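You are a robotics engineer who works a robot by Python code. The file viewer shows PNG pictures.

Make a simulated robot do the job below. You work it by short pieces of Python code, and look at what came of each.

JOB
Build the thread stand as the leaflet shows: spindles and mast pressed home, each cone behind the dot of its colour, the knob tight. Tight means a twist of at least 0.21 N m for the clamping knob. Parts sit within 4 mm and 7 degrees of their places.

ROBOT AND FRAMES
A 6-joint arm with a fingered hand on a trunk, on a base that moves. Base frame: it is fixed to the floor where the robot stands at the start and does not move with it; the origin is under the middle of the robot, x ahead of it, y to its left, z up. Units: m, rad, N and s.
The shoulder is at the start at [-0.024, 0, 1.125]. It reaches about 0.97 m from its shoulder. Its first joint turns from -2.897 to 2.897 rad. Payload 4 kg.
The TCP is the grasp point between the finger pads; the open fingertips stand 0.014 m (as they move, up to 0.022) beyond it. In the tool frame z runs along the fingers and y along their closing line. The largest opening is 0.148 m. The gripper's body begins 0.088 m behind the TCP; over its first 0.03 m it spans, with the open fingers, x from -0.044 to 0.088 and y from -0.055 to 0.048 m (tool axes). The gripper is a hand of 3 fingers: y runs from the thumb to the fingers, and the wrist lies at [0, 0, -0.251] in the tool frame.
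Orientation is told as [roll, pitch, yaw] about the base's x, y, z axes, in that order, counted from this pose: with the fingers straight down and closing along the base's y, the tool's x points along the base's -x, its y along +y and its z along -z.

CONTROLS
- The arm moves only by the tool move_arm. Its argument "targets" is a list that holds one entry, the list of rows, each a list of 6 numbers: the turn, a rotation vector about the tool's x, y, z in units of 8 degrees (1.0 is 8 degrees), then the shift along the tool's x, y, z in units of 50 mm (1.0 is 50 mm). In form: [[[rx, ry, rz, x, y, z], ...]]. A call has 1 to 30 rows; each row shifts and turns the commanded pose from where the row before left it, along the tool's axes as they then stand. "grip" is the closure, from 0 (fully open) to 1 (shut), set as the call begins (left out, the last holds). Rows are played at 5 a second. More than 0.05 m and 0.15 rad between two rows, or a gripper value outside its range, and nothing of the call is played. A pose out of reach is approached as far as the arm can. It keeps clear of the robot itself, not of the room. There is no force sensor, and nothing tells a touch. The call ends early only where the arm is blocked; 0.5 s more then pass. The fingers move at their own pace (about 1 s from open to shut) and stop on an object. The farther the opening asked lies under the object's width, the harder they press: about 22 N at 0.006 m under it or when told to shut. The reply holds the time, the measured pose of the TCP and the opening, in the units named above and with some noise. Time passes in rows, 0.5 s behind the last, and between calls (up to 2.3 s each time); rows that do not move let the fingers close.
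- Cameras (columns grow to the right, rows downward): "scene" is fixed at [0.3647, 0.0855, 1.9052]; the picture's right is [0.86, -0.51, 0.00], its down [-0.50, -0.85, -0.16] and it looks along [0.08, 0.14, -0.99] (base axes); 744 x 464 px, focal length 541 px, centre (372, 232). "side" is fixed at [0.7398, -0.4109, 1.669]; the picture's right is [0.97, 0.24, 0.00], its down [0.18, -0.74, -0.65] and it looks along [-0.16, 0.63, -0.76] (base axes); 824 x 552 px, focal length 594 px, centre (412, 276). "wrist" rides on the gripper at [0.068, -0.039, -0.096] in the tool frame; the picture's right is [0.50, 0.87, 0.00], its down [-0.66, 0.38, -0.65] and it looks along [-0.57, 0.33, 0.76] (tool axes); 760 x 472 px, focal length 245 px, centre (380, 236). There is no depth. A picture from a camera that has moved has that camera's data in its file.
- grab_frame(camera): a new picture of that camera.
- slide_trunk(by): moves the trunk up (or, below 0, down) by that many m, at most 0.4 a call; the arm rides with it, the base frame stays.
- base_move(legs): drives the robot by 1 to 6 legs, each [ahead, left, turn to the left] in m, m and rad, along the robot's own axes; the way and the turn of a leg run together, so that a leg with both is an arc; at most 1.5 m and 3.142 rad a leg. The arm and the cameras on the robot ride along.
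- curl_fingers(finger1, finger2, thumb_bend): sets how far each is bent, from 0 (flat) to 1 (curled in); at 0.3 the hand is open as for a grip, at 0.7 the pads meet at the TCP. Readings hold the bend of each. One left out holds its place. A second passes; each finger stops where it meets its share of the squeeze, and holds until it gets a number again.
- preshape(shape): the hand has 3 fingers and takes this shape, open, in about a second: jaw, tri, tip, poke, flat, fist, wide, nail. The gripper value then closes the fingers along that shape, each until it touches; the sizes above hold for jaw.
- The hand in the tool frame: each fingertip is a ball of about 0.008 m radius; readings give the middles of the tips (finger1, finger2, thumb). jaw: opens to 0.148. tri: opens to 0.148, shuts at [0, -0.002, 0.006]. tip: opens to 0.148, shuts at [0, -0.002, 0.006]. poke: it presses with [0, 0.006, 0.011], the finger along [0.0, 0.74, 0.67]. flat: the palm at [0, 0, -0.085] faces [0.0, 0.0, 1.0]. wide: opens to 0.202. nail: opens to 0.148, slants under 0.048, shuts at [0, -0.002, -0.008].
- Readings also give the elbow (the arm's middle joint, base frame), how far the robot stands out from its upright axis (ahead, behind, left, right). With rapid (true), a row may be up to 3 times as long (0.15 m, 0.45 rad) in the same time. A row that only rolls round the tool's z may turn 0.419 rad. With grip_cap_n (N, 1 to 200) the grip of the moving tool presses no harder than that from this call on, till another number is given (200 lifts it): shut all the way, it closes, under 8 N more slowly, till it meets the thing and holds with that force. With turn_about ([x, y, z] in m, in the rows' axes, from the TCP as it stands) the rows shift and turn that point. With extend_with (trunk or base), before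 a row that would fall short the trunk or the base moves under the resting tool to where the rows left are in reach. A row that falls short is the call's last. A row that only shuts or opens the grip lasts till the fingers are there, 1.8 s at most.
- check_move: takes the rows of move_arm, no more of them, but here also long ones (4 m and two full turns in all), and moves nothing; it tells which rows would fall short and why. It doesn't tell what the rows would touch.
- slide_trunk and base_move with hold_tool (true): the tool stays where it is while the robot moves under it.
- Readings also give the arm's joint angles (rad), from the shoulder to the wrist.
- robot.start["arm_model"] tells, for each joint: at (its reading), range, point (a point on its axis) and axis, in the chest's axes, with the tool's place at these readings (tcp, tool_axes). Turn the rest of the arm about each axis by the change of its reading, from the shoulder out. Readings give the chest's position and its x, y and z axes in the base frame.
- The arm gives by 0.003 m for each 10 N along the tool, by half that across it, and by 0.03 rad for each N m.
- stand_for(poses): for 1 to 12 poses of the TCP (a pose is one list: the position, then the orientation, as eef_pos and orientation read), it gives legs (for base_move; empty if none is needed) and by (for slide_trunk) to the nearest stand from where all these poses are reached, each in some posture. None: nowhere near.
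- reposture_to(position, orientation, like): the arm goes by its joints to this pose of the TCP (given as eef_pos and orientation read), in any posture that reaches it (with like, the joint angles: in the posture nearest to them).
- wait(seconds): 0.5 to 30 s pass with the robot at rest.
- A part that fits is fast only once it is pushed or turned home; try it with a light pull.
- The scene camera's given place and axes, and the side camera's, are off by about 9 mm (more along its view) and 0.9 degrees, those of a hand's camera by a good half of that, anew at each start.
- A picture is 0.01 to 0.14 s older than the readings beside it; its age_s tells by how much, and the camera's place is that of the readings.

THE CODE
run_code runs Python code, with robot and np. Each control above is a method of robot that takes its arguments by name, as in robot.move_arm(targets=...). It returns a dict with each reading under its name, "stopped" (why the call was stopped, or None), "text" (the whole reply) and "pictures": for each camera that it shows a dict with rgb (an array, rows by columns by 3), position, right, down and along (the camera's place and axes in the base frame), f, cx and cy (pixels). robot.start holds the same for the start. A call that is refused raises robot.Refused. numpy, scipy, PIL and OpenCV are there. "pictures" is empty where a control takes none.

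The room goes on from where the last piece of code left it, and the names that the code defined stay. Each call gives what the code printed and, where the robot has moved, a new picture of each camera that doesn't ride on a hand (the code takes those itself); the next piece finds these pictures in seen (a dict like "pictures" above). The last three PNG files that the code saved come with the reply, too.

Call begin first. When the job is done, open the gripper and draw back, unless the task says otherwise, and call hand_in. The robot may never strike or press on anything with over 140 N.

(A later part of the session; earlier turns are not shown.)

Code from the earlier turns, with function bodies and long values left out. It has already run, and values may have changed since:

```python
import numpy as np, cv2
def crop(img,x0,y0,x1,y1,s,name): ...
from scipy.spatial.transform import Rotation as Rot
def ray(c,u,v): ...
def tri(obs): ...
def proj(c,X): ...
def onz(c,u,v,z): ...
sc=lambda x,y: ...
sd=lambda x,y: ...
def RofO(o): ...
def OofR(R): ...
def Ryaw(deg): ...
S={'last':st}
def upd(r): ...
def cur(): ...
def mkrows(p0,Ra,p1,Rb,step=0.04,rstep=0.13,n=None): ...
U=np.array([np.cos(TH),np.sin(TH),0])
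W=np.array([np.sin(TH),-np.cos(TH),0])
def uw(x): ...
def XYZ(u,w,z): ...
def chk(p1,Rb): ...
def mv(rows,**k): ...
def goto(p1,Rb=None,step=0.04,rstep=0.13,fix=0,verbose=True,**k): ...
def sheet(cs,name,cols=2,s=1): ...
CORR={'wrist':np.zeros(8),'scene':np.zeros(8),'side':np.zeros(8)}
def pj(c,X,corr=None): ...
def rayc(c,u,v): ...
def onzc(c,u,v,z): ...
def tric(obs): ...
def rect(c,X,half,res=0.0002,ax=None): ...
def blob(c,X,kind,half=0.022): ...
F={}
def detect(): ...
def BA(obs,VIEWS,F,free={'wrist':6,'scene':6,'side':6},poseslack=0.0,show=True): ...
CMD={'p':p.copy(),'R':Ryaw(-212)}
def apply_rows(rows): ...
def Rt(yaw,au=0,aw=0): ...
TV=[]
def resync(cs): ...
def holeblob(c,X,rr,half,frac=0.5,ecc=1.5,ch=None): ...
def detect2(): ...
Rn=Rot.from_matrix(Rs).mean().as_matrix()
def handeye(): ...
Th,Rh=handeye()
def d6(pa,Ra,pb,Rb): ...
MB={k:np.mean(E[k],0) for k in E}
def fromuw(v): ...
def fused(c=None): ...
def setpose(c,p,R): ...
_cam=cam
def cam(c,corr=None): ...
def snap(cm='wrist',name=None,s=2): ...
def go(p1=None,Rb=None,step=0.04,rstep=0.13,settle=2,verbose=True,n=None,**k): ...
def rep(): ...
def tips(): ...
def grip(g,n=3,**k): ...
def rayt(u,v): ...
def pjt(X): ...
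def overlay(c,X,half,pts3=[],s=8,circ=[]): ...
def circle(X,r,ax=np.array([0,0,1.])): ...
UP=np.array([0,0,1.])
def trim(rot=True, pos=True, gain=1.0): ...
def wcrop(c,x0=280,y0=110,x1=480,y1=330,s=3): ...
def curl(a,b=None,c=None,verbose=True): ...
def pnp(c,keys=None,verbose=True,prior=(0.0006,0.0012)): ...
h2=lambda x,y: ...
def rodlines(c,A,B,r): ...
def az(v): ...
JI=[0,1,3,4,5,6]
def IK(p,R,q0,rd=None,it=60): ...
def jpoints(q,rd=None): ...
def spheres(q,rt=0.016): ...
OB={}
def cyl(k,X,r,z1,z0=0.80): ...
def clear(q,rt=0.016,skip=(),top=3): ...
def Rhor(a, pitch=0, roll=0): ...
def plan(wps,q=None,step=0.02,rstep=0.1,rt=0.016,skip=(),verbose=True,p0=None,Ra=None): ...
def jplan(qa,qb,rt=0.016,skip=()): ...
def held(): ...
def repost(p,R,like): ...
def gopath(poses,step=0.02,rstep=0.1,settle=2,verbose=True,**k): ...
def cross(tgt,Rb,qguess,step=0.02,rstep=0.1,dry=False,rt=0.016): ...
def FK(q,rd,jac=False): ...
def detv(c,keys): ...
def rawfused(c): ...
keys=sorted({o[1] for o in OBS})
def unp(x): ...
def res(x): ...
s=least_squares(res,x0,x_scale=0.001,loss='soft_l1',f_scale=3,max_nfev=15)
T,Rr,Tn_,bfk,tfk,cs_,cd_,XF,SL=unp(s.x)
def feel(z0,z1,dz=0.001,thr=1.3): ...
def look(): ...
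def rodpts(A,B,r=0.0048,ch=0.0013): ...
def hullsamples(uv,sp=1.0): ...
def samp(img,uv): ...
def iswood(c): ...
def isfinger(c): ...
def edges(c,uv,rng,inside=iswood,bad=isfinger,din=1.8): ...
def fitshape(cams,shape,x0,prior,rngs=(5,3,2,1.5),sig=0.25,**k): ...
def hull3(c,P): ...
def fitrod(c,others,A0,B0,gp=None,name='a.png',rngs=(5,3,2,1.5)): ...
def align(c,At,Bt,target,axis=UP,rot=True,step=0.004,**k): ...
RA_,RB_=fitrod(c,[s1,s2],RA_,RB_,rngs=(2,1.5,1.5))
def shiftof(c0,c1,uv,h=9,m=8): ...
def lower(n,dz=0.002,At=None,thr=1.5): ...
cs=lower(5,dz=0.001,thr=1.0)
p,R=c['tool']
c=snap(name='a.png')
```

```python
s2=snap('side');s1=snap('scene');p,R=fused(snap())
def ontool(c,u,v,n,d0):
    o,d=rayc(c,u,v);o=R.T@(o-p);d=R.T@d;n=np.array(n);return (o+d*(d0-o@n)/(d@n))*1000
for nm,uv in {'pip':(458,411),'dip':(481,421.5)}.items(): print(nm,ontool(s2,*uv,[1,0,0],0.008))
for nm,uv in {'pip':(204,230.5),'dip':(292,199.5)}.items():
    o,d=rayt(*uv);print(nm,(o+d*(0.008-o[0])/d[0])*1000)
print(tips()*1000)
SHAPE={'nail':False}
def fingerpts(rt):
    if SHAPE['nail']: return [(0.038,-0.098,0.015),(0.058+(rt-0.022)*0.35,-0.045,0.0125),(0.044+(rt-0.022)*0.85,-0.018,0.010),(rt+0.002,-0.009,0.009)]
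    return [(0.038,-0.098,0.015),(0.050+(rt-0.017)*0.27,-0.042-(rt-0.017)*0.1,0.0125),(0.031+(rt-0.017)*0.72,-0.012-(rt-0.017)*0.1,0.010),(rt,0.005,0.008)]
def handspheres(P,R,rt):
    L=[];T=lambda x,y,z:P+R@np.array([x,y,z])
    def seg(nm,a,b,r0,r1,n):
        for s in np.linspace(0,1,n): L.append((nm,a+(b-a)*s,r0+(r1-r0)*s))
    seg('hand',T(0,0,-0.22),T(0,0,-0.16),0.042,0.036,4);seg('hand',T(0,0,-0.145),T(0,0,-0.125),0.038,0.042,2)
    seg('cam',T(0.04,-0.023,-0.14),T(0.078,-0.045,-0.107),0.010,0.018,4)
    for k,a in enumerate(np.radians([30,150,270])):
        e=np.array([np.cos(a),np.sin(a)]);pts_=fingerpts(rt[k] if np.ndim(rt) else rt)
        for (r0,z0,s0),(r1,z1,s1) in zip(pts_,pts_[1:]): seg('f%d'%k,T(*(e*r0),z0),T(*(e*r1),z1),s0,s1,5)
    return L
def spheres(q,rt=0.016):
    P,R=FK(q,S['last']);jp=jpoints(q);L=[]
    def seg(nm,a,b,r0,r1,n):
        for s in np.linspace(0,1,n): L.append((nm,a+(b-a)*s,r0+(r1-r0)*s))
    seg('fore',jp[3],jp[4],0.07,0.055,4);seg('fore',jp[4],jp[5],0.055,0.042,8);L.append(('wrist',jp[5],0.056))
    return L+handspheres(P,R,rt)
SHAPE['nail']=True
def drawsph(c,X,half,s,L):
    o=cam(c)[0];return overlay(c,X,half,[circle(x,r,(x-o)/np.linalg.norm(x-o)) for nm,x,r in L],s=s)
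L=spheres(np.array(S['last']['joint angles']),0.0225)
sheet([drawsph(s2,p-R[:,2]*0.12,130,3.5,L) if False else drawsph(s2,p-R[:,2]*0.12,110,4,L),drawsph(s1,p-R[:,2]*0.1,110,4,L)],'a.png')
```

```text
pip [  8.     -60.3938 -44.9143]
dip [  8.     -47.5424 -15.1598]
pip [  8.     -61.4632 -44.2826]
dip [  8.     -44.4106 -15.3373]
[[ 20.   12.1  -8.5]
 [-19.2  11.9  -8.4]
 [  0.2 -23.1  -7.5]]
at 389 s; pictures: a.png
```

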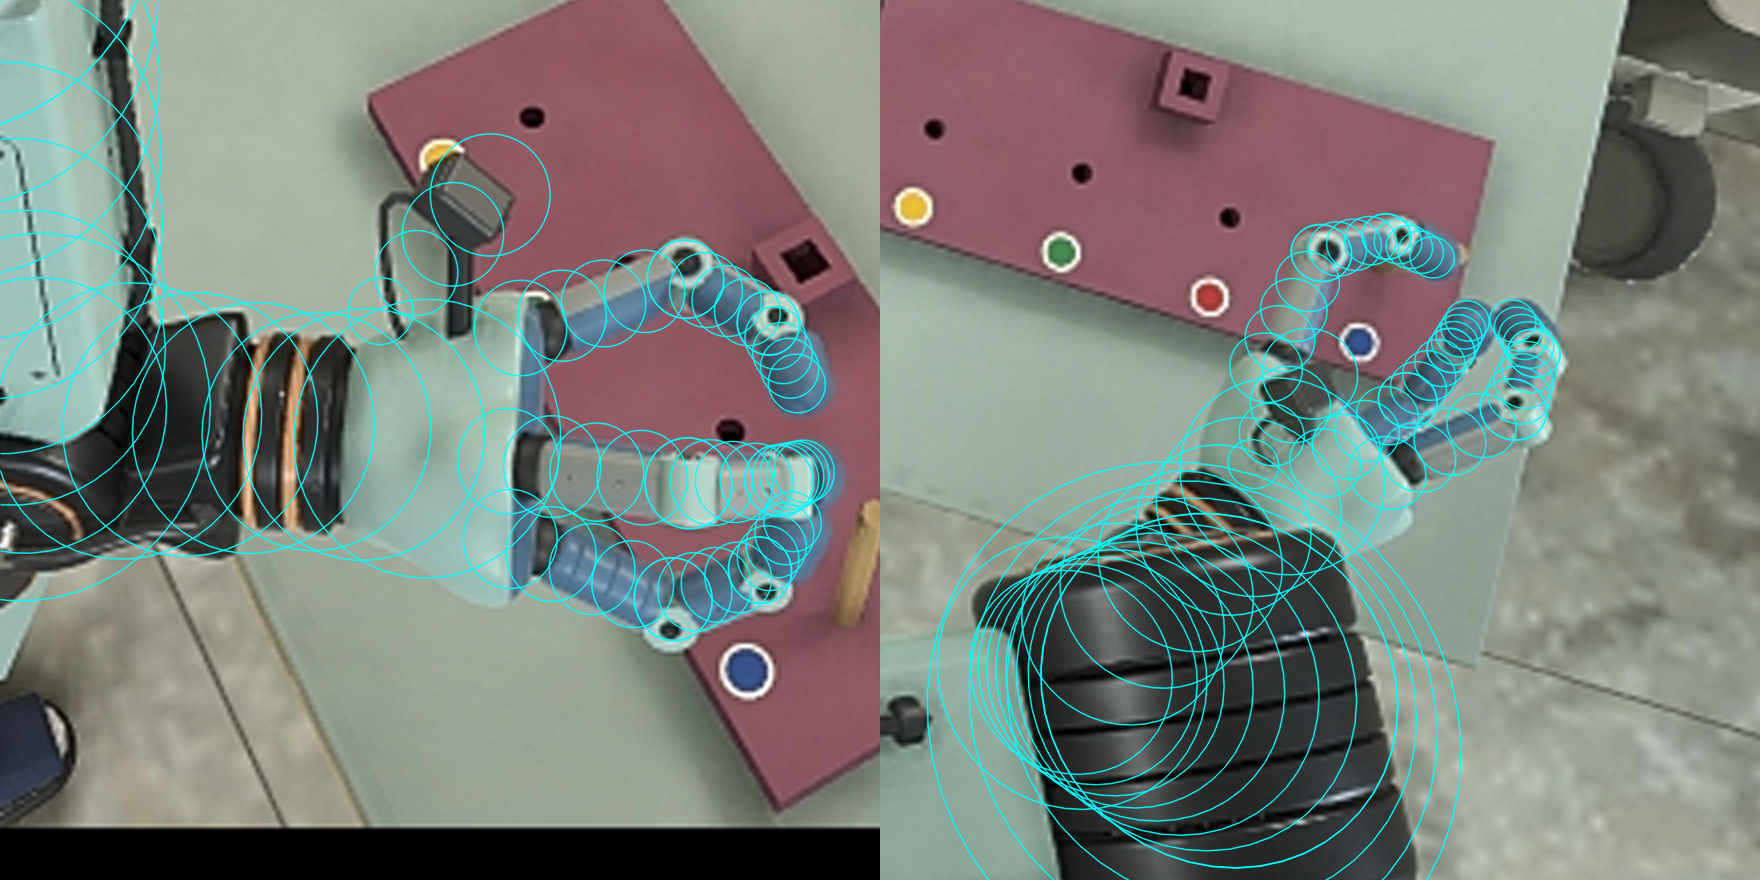

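```python
def at(X,z): return np.array([X[0],X[1],z])
def conel(X): return [circle(at(X,0.807),0.0245),circle(at(X,0.908),0.018),circle(at(X,0.9188),0.011)]
def adl(X): return [circle(at(X,0.807),0.016),circle(at(X,0.843),0.012)]
def dl(X): return [circle(at(X,0.815),0.0275)]
rk=[XYZ(0.609,-0.199,0.83),XYZ(0.643,-0.199,0.83),XYZ(0.641,-0.031,0.83),XYZ(0.607,-0.031,0.83),XYZ(0.609,-0.199,0.83)]
LN=sum([conel(F[k]) for k in 'RBYG'],[])+sum([adl(F[k]) for k in('A1','A2','A3','A4')],[])+sum([dl(F[k]) for k in('D1','D2','D3','D4')],[])+[rk]
sheet([overlay(TV[5],F['R']-UP*0.07-U*0.03,150,LN,s=3),overlay(TV[6],F['R']-UP*0.07+W*0.05,150,LN,s=3)],'a.png')
```

```text
at 389 s; pictures: a.png
```

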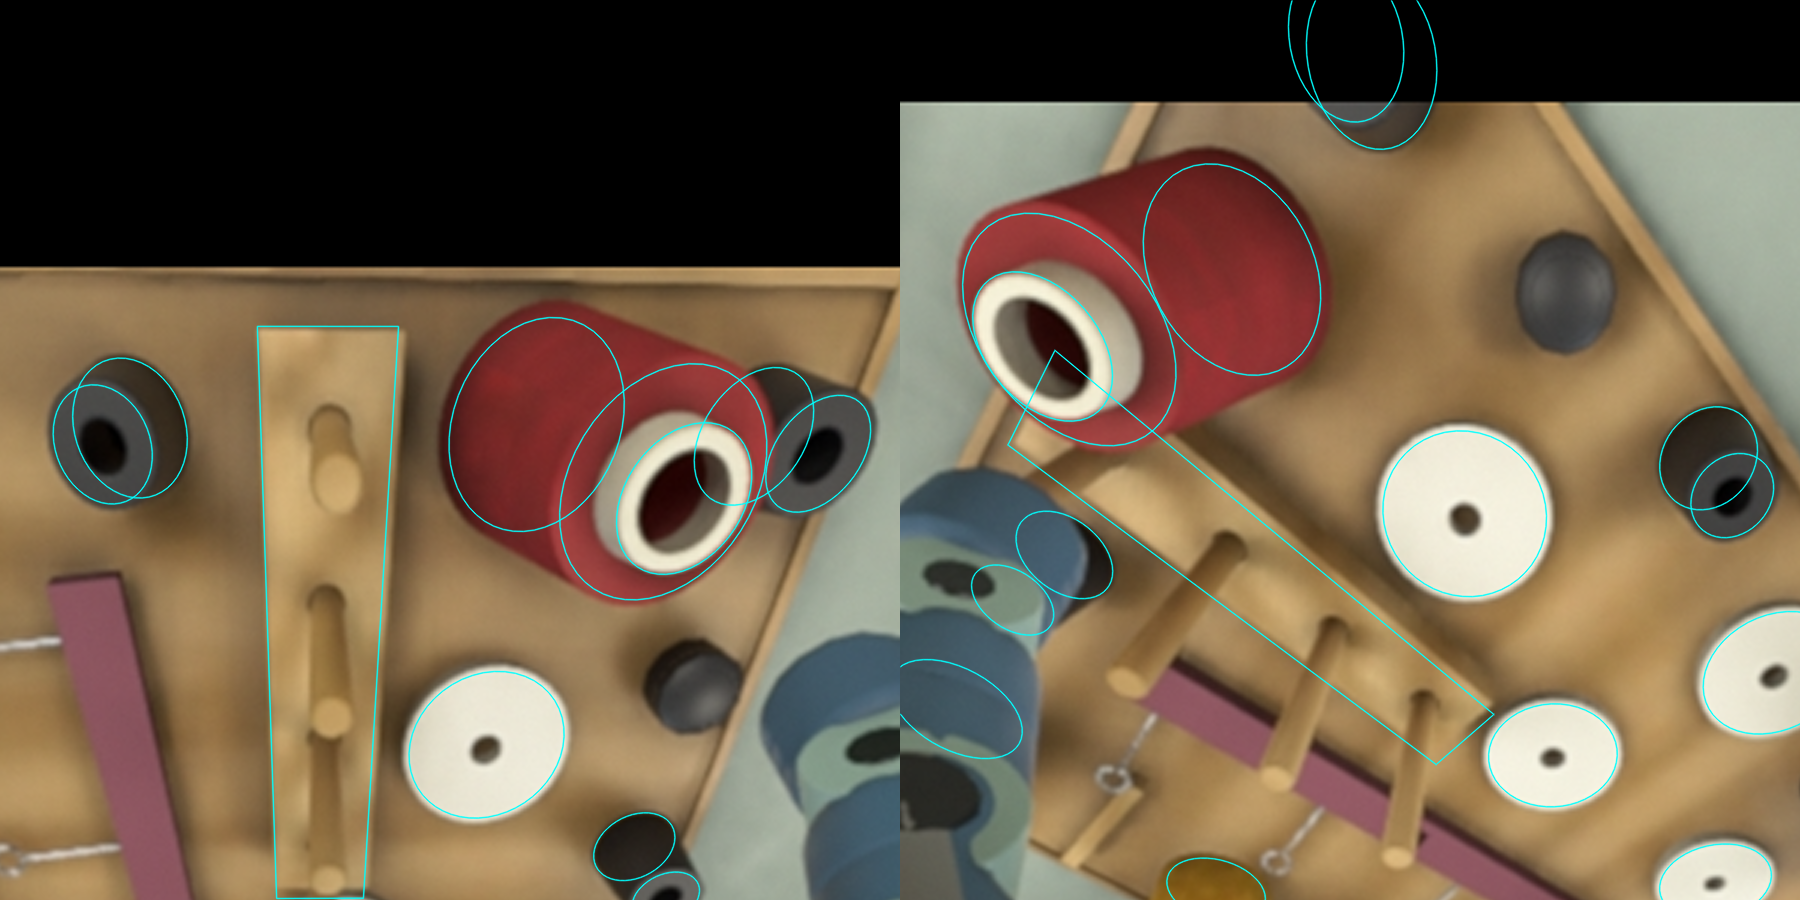

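```python
def setcone(k,X,z0=0.807):
    for kk in [x for x in OB if x.startswith('c'+k)]: del OB[kk]
    if X is None: return
    for i in range(5): cyl('c%s%d'%(k,i),X,0.027-0.0016*i,z0+0.0202*(i+1))
    cyl('c%s9'%k,X,0.0115,z0+0.112)
for k in 'RBYG':
    for kk in (k,k+'2',k+'3'): OB.pop(kk,None)
    setcone(k,F[k])
for i in range(8): del OB['rack%d'%i]
for i in range(14): cyl('rack%d'%i,XYZ(0.6255,-0.184+0.0105*i,0),0.018,0.83)
for k in ['S2','S1']:
  for a in [105,110,115,120,126]:
    Rr=Rhor(a);X=F[k]-UP*0.0155-Rr@np.array([0,-0.0055,-0.009])
    q,e=IK(X,Rr,[0.1,1.0,0,1.9,-1.5,-1.5,1.2]);print(k,a,np.round(q[JI],2),round(e,4),clear(q,rt=0.021,top=4,skip=('S1','S2') if k=='S1' else (k,)))
Rr=Rhor(115);X=F['S2']-UP*0.0155-Rr@np.array([0,-0.0055,-0.009])
WP=[(XYZ(0.48,0.55,1.01),Rhor(20)),(XYZ(0.53,0.40,1.02),Rhor(43)),(XYZ(0.56,0.22,1.02),Rhor(70)),(XYZ(0.59,0.02,1.02),Rhor(100)),(X-Rr[:,2]*0.03+UP*0.10,Rr),(X-Rr[:,2]*0.03,Rr),(X,Rr)]
plan(WP,rt=0.022,skip=('S2',));
```

```text
S2 105 [-0.06  1.02  2.   -1.03 -1.57  1.56] 0.0 [(('wrist', 'cG3'), 2), (('wrist', 'cG4'), 3), (('f1', 'rack8'), 5), (('f1', 'rack9'), 5)]
S2 110 [-0.03  1.02  1.94 -1.14 -1.55  1.61] 0.0 [(('f1', 'rack9'), 5), (('f1', 'rack8'), 5), (('f1', 'rack10'), 5), (('f1', 'rack7'), 7)]
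S2 115 [-0.02  1.03  1.88 -1.25 -1.54  1.66] 0.0 [(('f1', 'rack9'), 5), (('f1', 'rack8'), 5), (('f1', 'rack10'), 6), (('f1', 'rack7'), 8)]
S2 120 [-0.01  1.04  1.81 -1.35 -1.54  1.72] 0.0 [(('f1', 'rack9'), 6), (('f1', 'rack8'), 7), (('f1', 'rack10'), 8), (('f1', 'rack7'), 9)]
S2 126 [ 0.    1.06  1.72 -1.46 -1.55  1.79] 0.0 [(('f1', 'rack8'), 9), (('f1', 'rack9'), 9), (('f1', 'rack10'), 10), (('f1', 'rack7'), 10)]
S1 105 [-0.15  1.02  1.99 -0.93 -1.55  1.56] 0.0 [(('f1', 'rack5'), 5), (('f1', 'rack6'), 5), (('f1', 'rack4'), 5), (('f1', 'rack7'), 6)]
S1 110 [-0.13  1.03  1.93 -1.05 -1.53  1.61] 0.0 [(('f1', 'rack5'), 5), (('f1', 'rack4'), 5), (('f1', 'rack6'), 5), (('f1', 'rack3'), 7)]
S1 115 [-0.11  1.03  1.87 -1.16 -1.51  1.66] 0.0 [(('f1', 'rack5'), 5), (('f1', 'cR2'), 5), (('f1', 'rack4'), 6), (('f1', 'rack6'), 6)]
S1 120 [-0.09  1.05  1.8  -1.26 -1.51  1.72] 0.0 [(('f1', 'cR2'), 3), (('f1', 'cR3'), 5), (('f1', 'cR1'), 6), (('f1', 'cR4'), 6)]
S1 126 [-0.08  1.07  1.71 -1.38 -1.52  1.79] 0.0 [(('f1', 'cR2'), 1), (('f1', 'cR3'), 3), (('f1', 'cR1'), 4), (('f1', 'cR4'), 4)]
[0.48 0.55 1.01] q [ 1.19  0.78  2.22 -0.79 -1.59  1.73] ikerr 0.0 dq 0.06 [(('f1', 'P3'), 38), (('f2', 'P3'), 66), (('f0', 'P3'), 80)]
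[0.53 0.4  1.02] q [ 1.06  0.71  2.34 -1.06 -1.66  1.65] ikerr 0.0 dq 0.04 [(('f1', 'P3'), 73), (('f2', 'P3'), 121), (('f0', 'P3'), 123)]
[0.56 0.22 1.02] q [ 0.8   0.68  2.4  -1.28 -1.67  1.57] ikerr 0.0 dq 0.03 [(('f2', 'cG9'), 114), (('f2', 'cG4'), 118), (('f2', 'cG3'), 135)]
[0.59 0.02 1.02] q [ 0.36  0.66  2.29 -1.36 -1.6   1.65] ikerr 0.0 dq 0.04 [(('hand', 'cG9'), 76), (('hand', 'cG4'), 81), (('wrist', 'cG9'), 89)]
[ 0.625 -0.115  0.997] q [ 0.05  0.76  2.05 -1.31 -1.53  1.76] ikerr 0.0 dq 0.04 [(('wrist', 'cG9'), 55), (('wrist', 'cG4'), 59), (('hand', 'cG9'), 68)]
[ 0.625 -0.115  0.897] q [ 0.05  1.03  1.91 -1.31 -1.56  1.64] ikerr 0.0 dq 0.05 [(('f1', 'rack11'), 4), (('f1', 'rack12'), 4), (('f1', 'rack13'), 4)]
[ 0.634 -0.143  0.897] q [-0.02  1.03  1.88 -1.25 -1.54  1.66] ikerr 0.0 dq 0.03 [(('f1', 'rack10'), 4), (('f1', 'rack11'), 4), (('f1', 'rack9'), 5)]
at 389 s; pictures: none, as the robot has not moved
```

```python
Rr=Rhor(120);XG=F['S2']-UP*0.0145-Rr@np.array([0,-0.0055,-0.010])
gopath(WP[:4]+[(XG-Rr[:,2]*0.025+UP*0.10,Rr)],step=0.03,rstep=0.12);trim(gain=0.8)
go(XG-Rr[:,2]*0.025+UP*0.02,Rr,step=0.02);trim(gain=0.5);go(XG-Rr[:,2]*0.025+UP*0.002,Rr,step=0.01,settle=3)
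c=snap(name='b.png');s1=snap('scene');s2=snap('side')
LN=sum([rodlines(c,F[k],F[k]-UP*0.0825,0.0046) for k in('S1','S2')],[])
sheet([overlay(c,F['S2']-UP*0.04,90,LN,s=5),overlay(s2,F['S2']-UP*0.02,56,[],s=8)],'a.png');print(held())
```

```text
at [ 0.6284 -0.121   0.9966] err [ 0.4 -0.3 -1.4] [0.04 0.11 0.03] open 0.0297
at [ 0.6284 -0.1201  0.9173] err [ 0.5  0.5 -0.7] [ 0.07  0.22 -0.12] open 0.0297
at [ 0.628  -0.1201  0.8985] err [ 0.   0.6 -1.5] [-0.1  -0.37  0.02] open 0.0297
(0.0297, [[20.0, 12.1, -8.5], [-19.2, 11.9, -8.4], [0.2, -23.1, -7.5]])
at 398 s; pictures: scene, side, b.png, a.png
```

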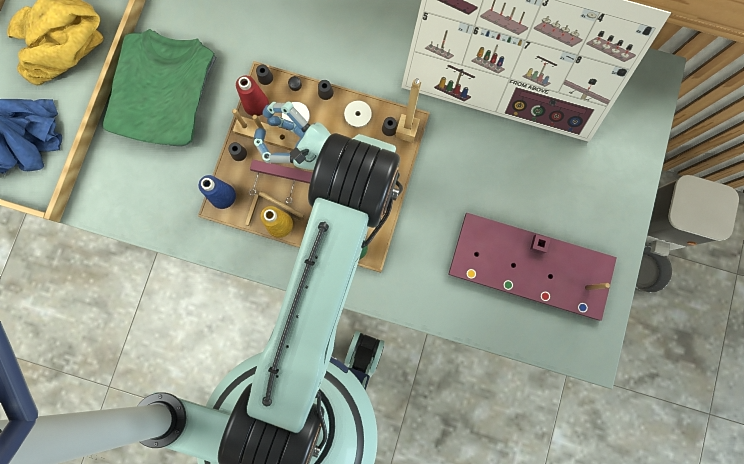

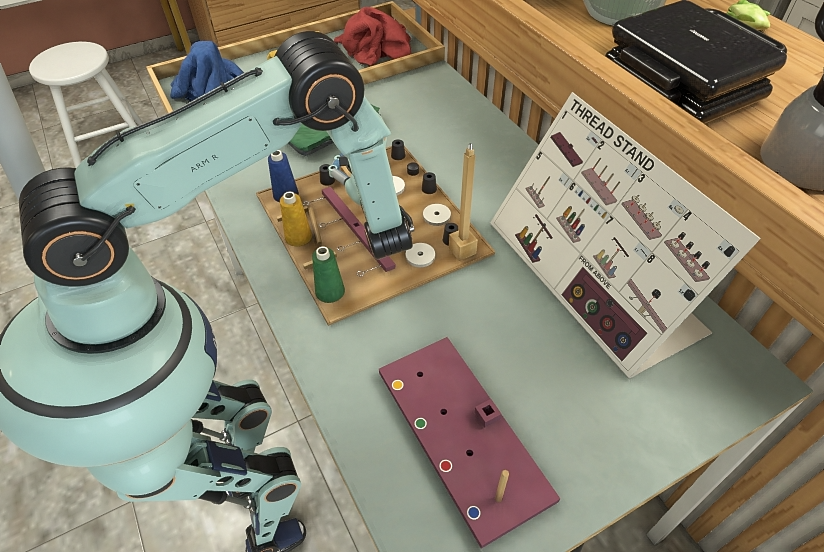

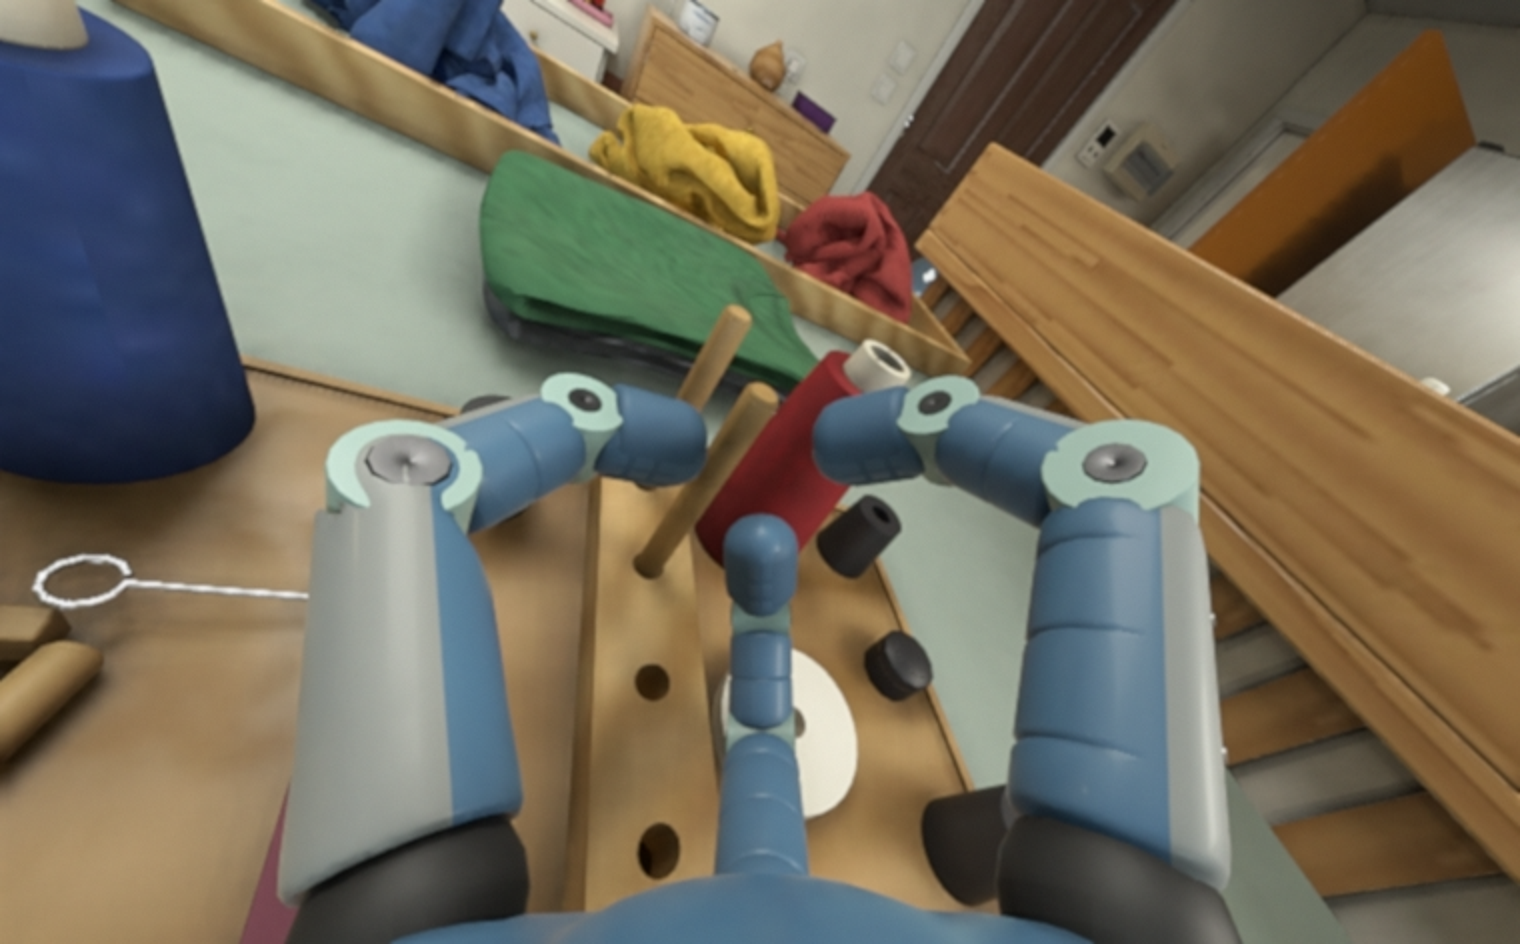

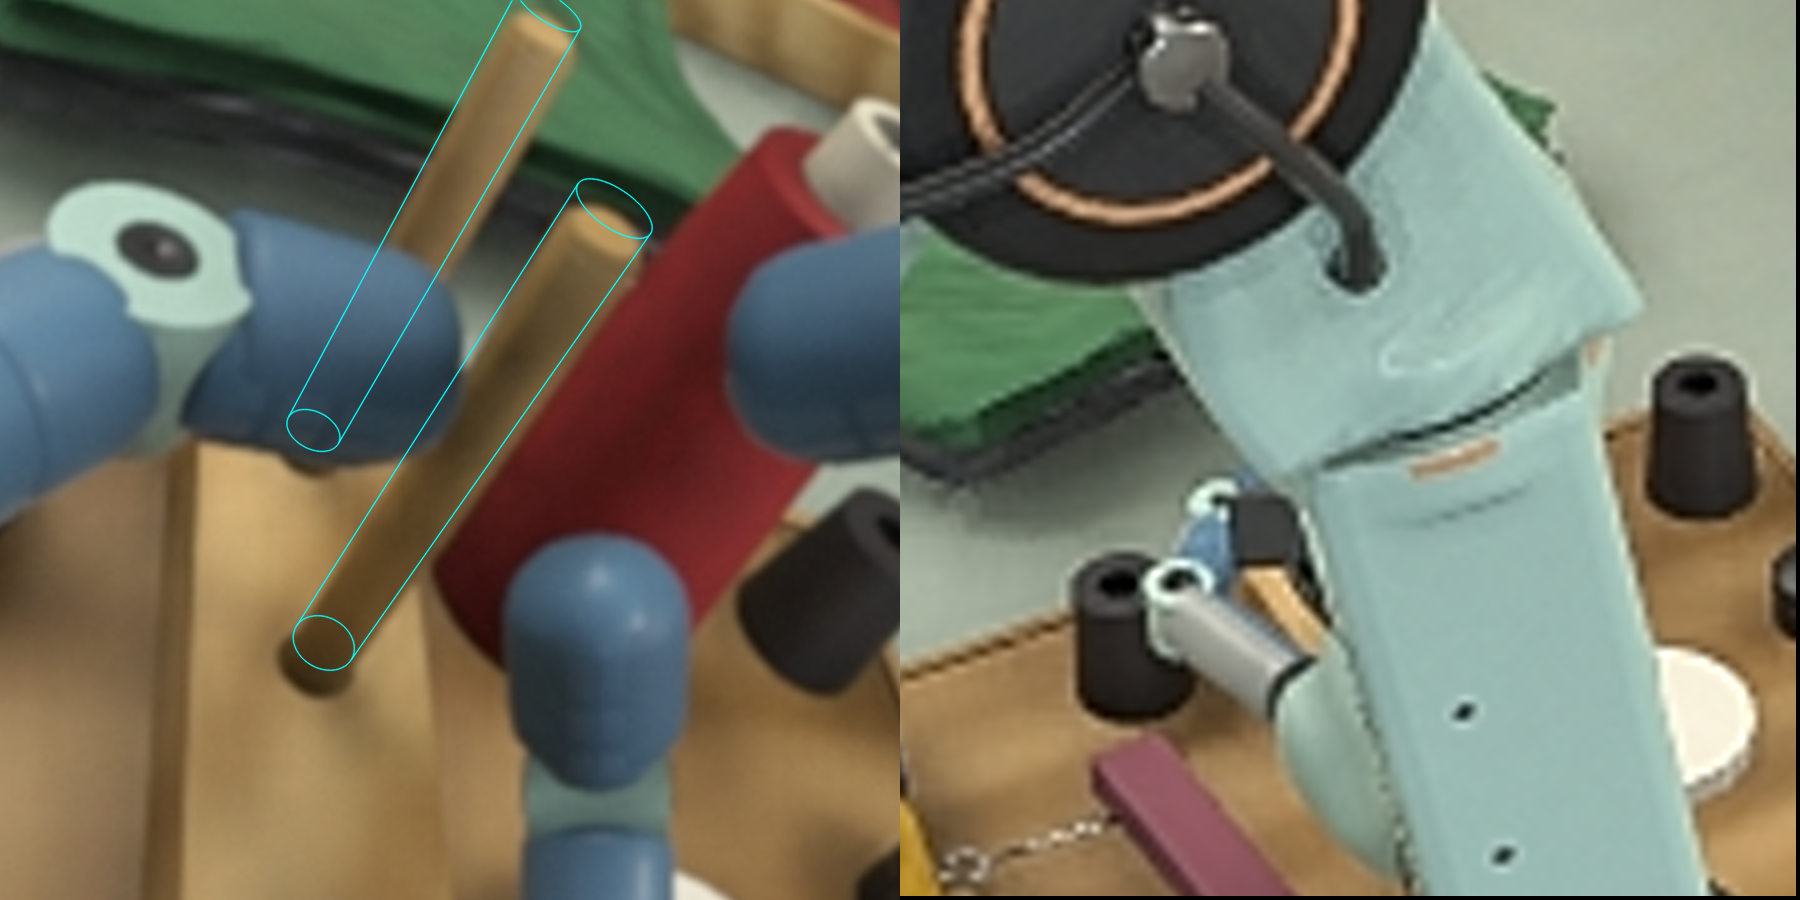

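```python
dF=np.mean([XF[i]-F[k] for i,k in enumerate(keys)],0)
for k in F: F[k]=XF[keys.index(k)].copy() if k in keys else F[k]+dF
Th=T.copy();Rh=Rr_new=Rot.from_rotvec(s.x[3:6]).as_matrix()@Rh if hasattr(s,'x') and len(s.x)>100 else Rh
CORR['scene'][:6]=cs_;CORR['side'][:6]=cd_
TN=Tn_.copy();BFK=bfk.copy();TFK=tfk.copy()
def fused(c=None):
    rd=S['last'] if c is None else c['read']
    Ra=RofO(rd['orientation']);pf,Rf=FK(rd['joint angles'],rd)
    L=[(np.array(rd['eef_pos']),Ra,1/.55**2),(pf+BFK+Rf@TFK,Rf,1/.42**2)]
    if c is not None:
        p3,R3,_,_=_cam(c,np.zeros(8));R3=R3@Rn.T;L.append((p3-Ra@TN,R3,1/.5**2))
    ws=np.array([l[2] for l in L]);ws/=ws.sum()
    return sum(w*l[0] for w,l in zip(ws,L)),Rot.from_matrix([l[1] for l in L]).mean(ws).as_matrix()
MB['read']=np.zeros(6)
c=snap();print(d6(*c['tool'],CMD['p'],CMD['R']));print(Th)
p,R=c['tool']
for nm,uv in {'hole S3':h2(652,683),'hole S4':h2(659,851),'hole S2':h2(649,566)}.items(): print(nm,uw(onzc(c,*uv,0.8298)),uw(onzc(c,*uv,0.827)))
print('top',uw(onzc(c,*h2(765,393),0.9123)),uw(onzc(c,*h2(765,393),0.9105)))
go(XG,Rr,step=0.005,settle=3);c0=snap()
grip(1.0,n=8,grip_cap_n=5);c1=snap();print(held())
def rodz(c,uv,y=-0.0065):
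    o,d=rayt(*uv);return (o+d*(y-o[1])/d[1])*1000
sheet([wcrop(c,300,170,460,330,4) for c in (c0,c1)],'a.png')
```

```text
[-0.0975  0.0253 -0.6164 -0.1306 -0.3307 -0.0067]
[ 0.0705 -0.0412 -0.0962]
hole S3 [ 0.6242 -0.0927  0.8298] [ 0.6254 -0.0938  0.827 ]
hole S4 [ 0.6238 -0.0523  0.8298] [ 0.6249 -0.0526  0.827 ]
hole S2 [ 0.6253 -0.1336  0.8298] [ 0.6265 -0.1356  0.827 ]
top [ 0.6247 -0.1331  0.9123] [ 0.6265 -0.1361  0.9105]
at [ 0.6344 -0.1458  0.898 ] err [ 0.8 -0.8 -0. ] [-0.1  -0.36 -0.06] open 0.0297
grip 1.0 open 0.0069 bend [0.74, 0.76, 0.6] tips [[9.3, 4.4, -9.0], [-4.0, 2.2, -10.0], [0.3, -13.8, -9.4]]
(0.0069, [[9.3, 4.4, -9.0], [-4.0, 2.2, -10.0], [0.3, -13.8, -9.4]])
at 402 s; pictures: scene, side, a.png
```

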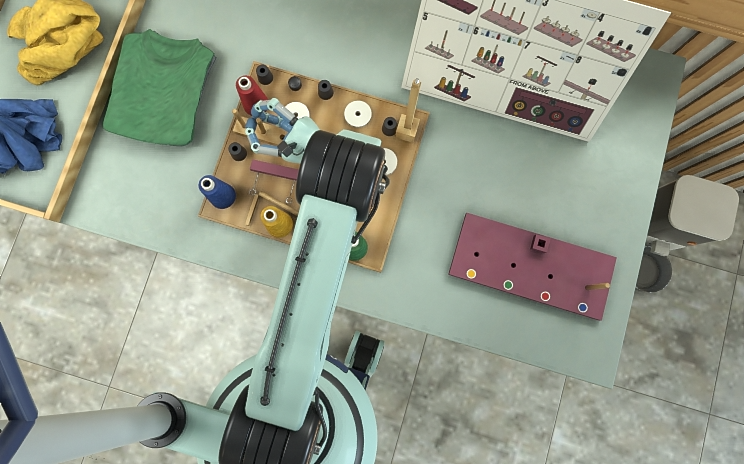

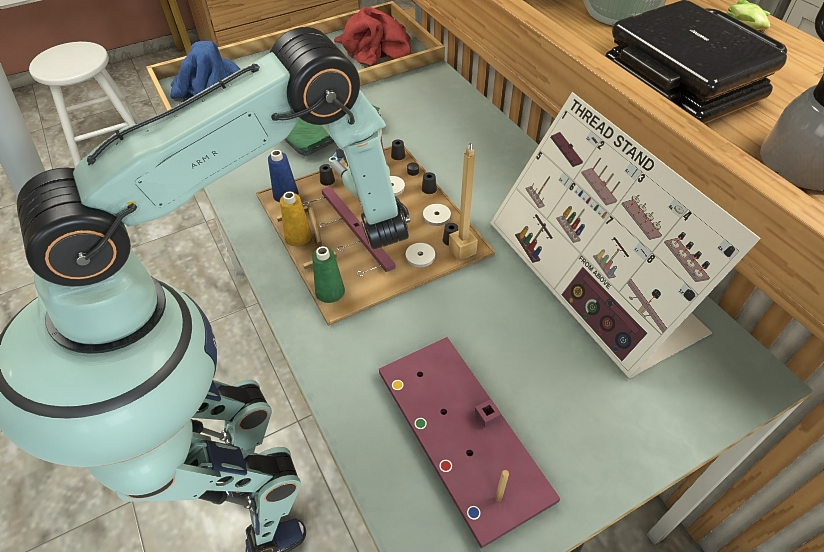

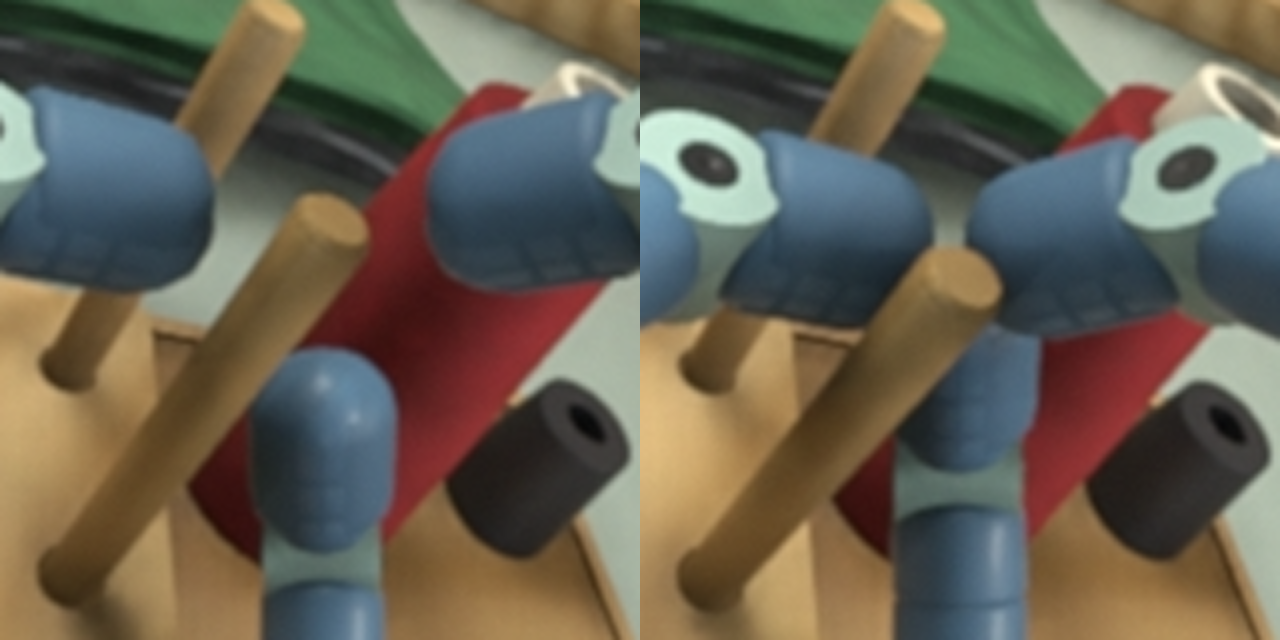

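```python
grip(0.8,n=5);c0=snap()
for k in('S1','S2'): F[k][2]=0.9105
for i in range(14): cyl('rack%d'%i,XYZ(0.6255,-0.184+0.0105*i,0),0.018,0.827)
go(XG-Rr[:,2]*0.006-UP*0.003,step=0.003,settle=3);c1=snap();s1=snap('scene')
sheet([wcrop(c,300,170,460,330,4) for c in (c0,c1)]+[overlay(s1,F['S2'],32,[circle(F['S2'],0.0046)],s=10)],'a.png',cols=3)
```

```text
grip 0.8 open 0.0289 bend [0.67, 0.67, 0.55] tips [[19.1, 11.8, -7.4], [-18.6, 11.0, -7.8], [0.5, -23.5, -7.1]]
at [ 0.6329 -0.1396  0.8946] err [ 0.7 -0.4 -0.4] [-0.09 -0.3  -0.02] open 0.0289
at 405 s; pictures: scene, side, a.png
```

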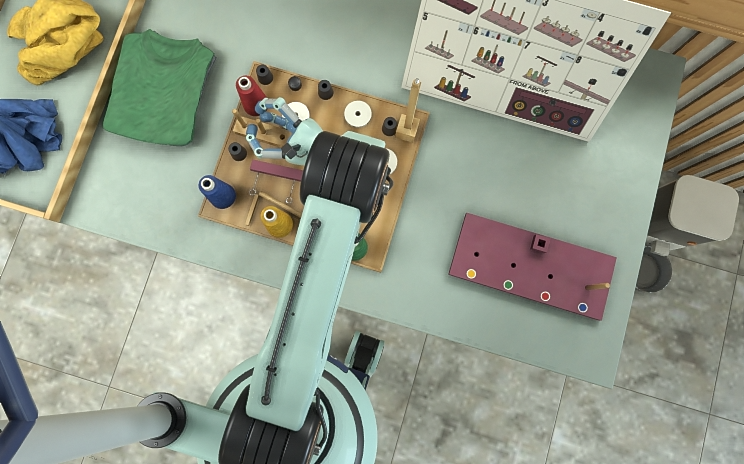

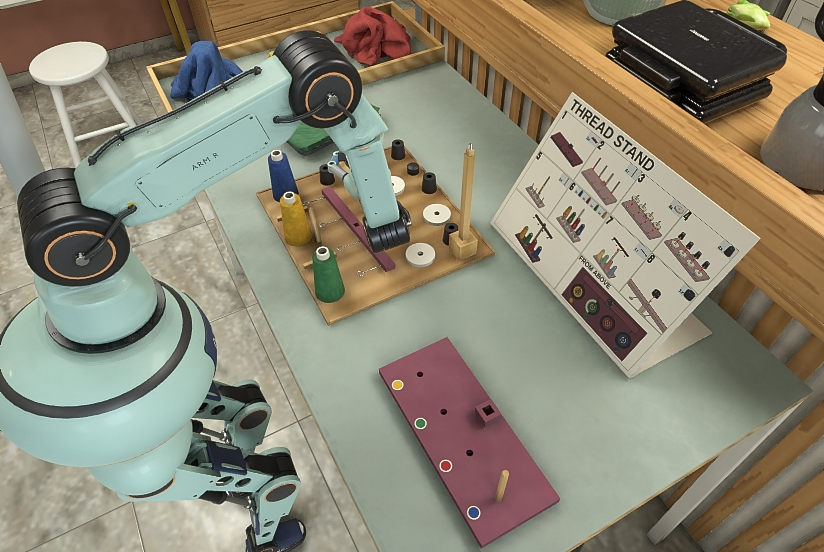

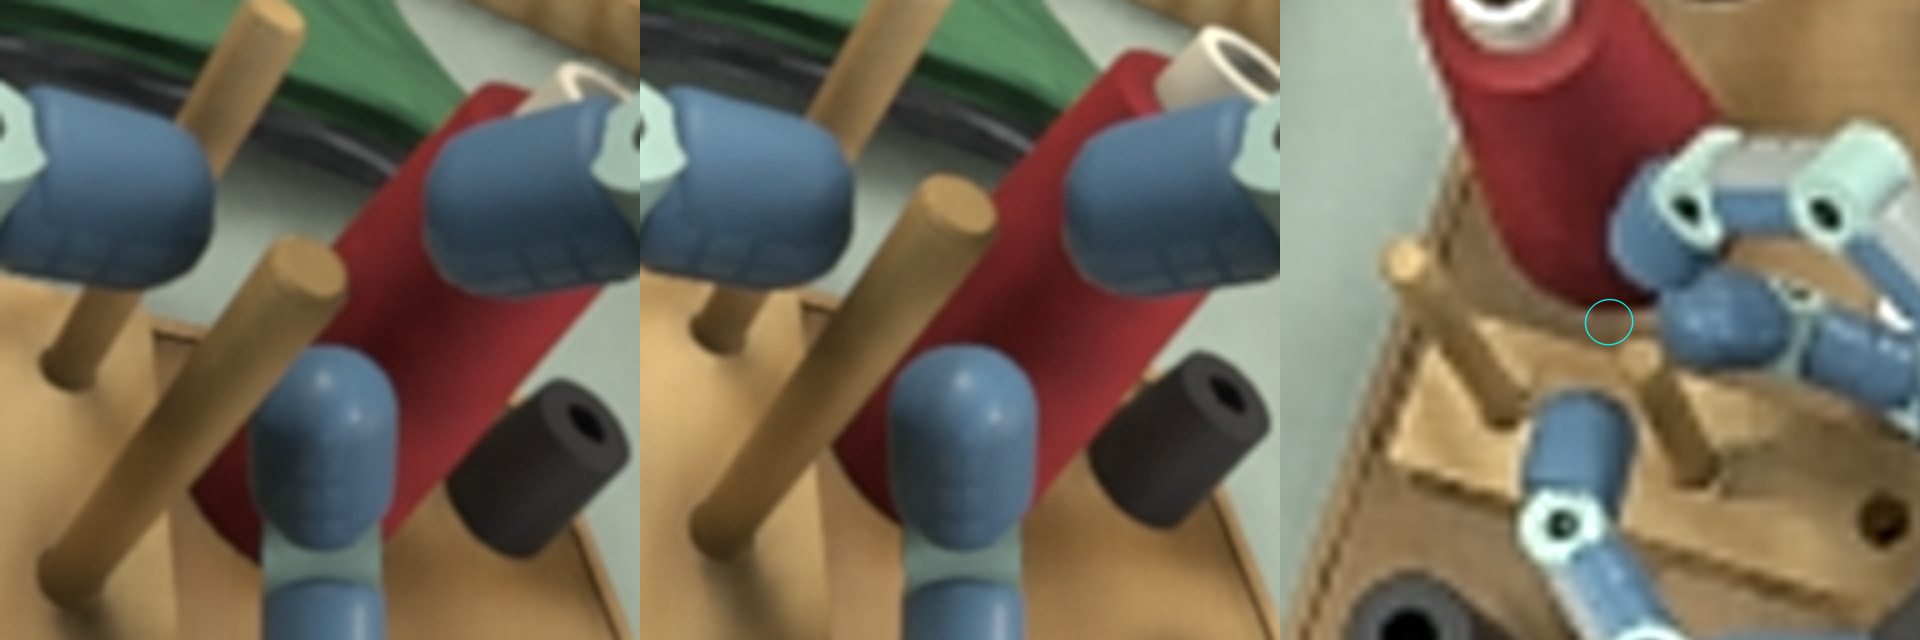

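```python
def unover(c,X,half,s,x,y):
    u0,v0=np.round(pj(c,X)).astype(int);return (x-(s-1)/2)/s+u0-half,(y-(s-1)/2)/s+v0-half
def uncrop(x,y,x0=300,y0=170,s=4): return x0+(x+.5)/s-.5,y0+(y+.5)/s-.5
top,e=tric([(c1,*uncrop(316,210)),(s1,*unover(s1,F['S2'],32,10,360,358))]);print(uw(top),e)
print(uw(onzc(c1,*uncrop(316,210),0.9103)))
bot=onzc(c1,*uncrop(82,527),0.827);print(uw(bot))
top=onzc(c1,*uncrop(316,210),0.9103)
d=(top-bot)/np.linalg.norm(top-bot);print('tilt',np.degrees(uw(d)[:2]))
p,R=c1['tool'];print('in tool',R.T@(top-p)*1000,R.T@(bot-p)*1000)
```

```text
[ 0.6213 -0.1293  0.9087] [0.13 0.13]
[ 0.62   -0.1272  0.9103]
[ 0.6258 -0.1367  0.827 ]
tilt [-3.9132  6.4871]
in tool [ 15.3151  -9.4798 -14.9223] [-67.9363  -5.6504  -4.11  ]
at 405 s; pictures: none, as the robot has not moved
```

```python
top=XYZ(0.621,-0.129,0.909);gpt=bot+(top-bot)*(0.894-0.827)/(0.909-0.827)
GT=np.array([0,-0.0062,-0.0055])
c=snap();go(CMD['p']+(gpt-c['tool'][1]@GT-c['tool'][0]),step=0.003,settle=3)
cs=[snap()];grip(1.0,n=8,grip_cap_n=5);cs.append(snap())
go(CMD['p']+(at(bot,0.894)-gpt),step=0.002,settle=3);cs.append(snap());print(held())
sheet([wcrop(c,300,170,460,330,4) for c in cs],'a.png',cols=3)
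```

```text
at [ 0.6294 -0.1347  0.893 ] err [ 0.6 -0.8 -1.1] [-0.14 -0.37 -0.01] open 0.0289
grip 1.0 open 0.0098 bend [0.74, 0.74, 0.59] tips [[9.4, 6.2, -9.5], [-6.6, 5.8, -8.1], [-0.4, -14.5, -8.3]]
at [ 0.6331 -0.1398  0.8945] err [0.3 0.4 0.4] [-0.15 -0.31 -0.05] open 0.0098
(0.0098, [[9.3, 5.5, -11.0], [-4.8, 4.9, -9.1], [-0.3, -15.2, -9.1]])
at 411 s; pictures: scene, side, a.png
```

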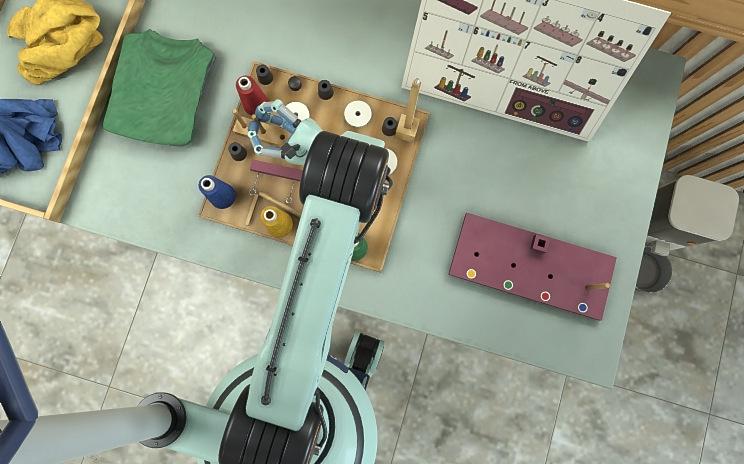

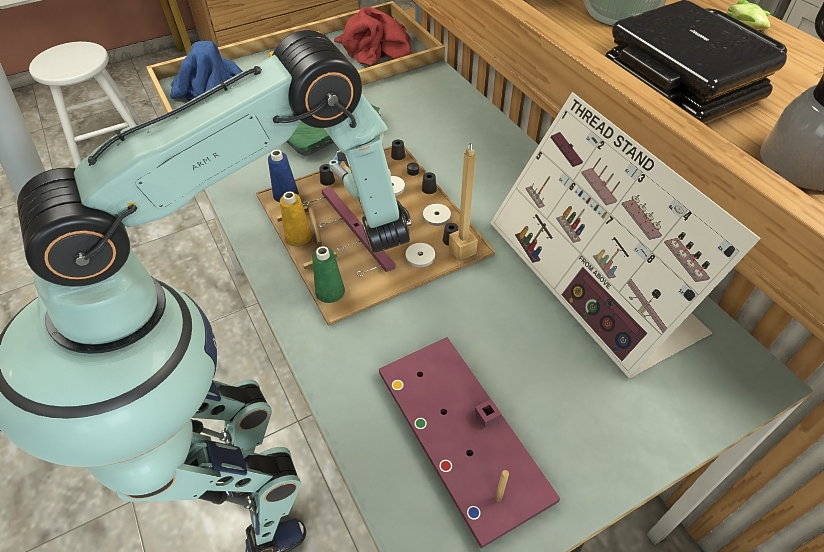

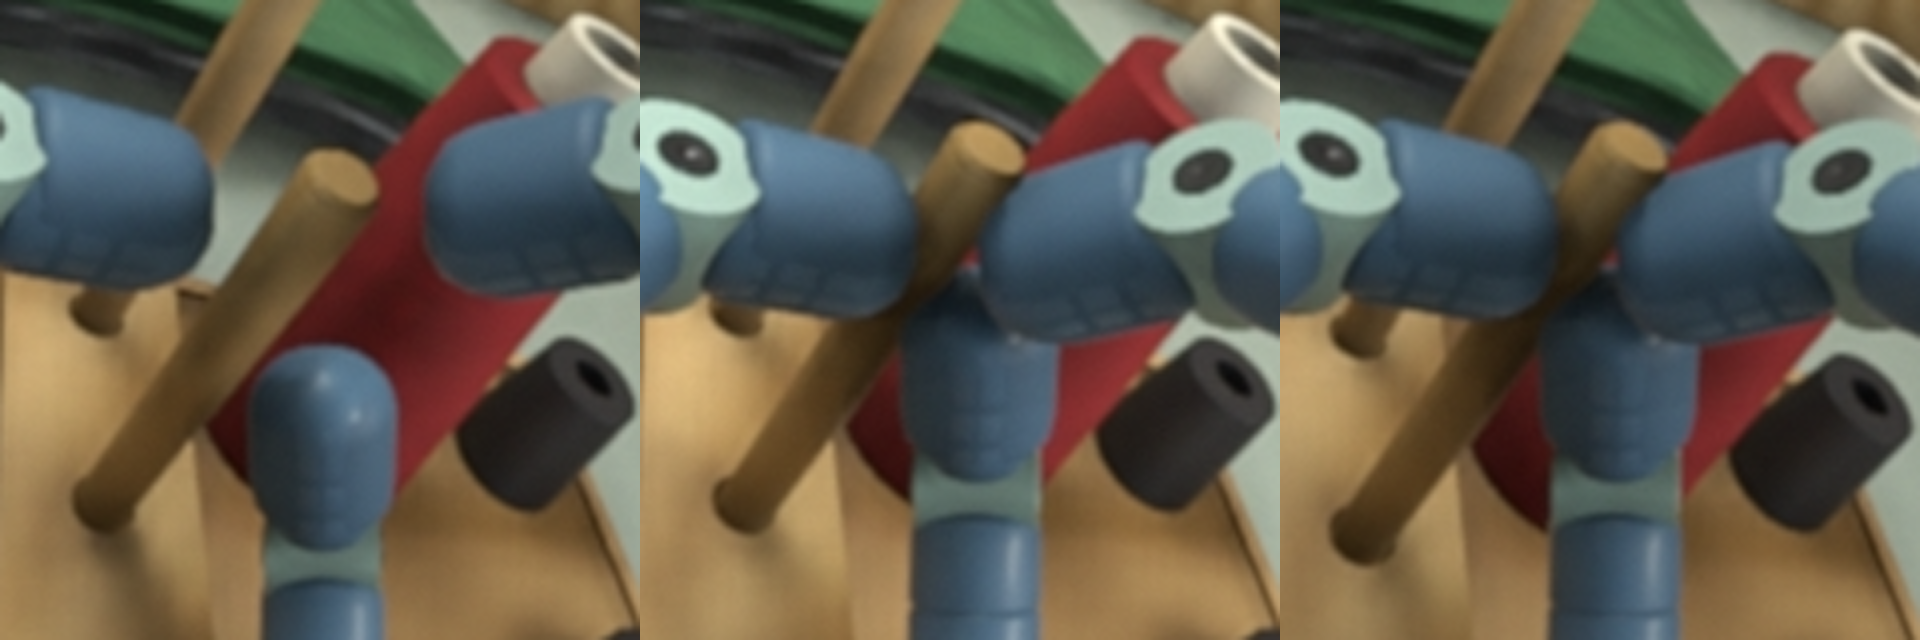

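```python
grip(0.8,n=5);c1=snap();s1=snap('scene')
sheet([wcrop(c1,300,170,460,330,4),overlay(s1,F['S2'],32,[],s=10)],'a.png',cols=2)
```

```text
grip 0.8 open 0.0299 bend [0.67, 0.67, 0.55] tips [[20.4, 11.1, -8.6], [-19.9, 12.4, -7.7], [0.1, -23.0, -9.2]]
at 413 s; pictures: scene, side, a.png
```

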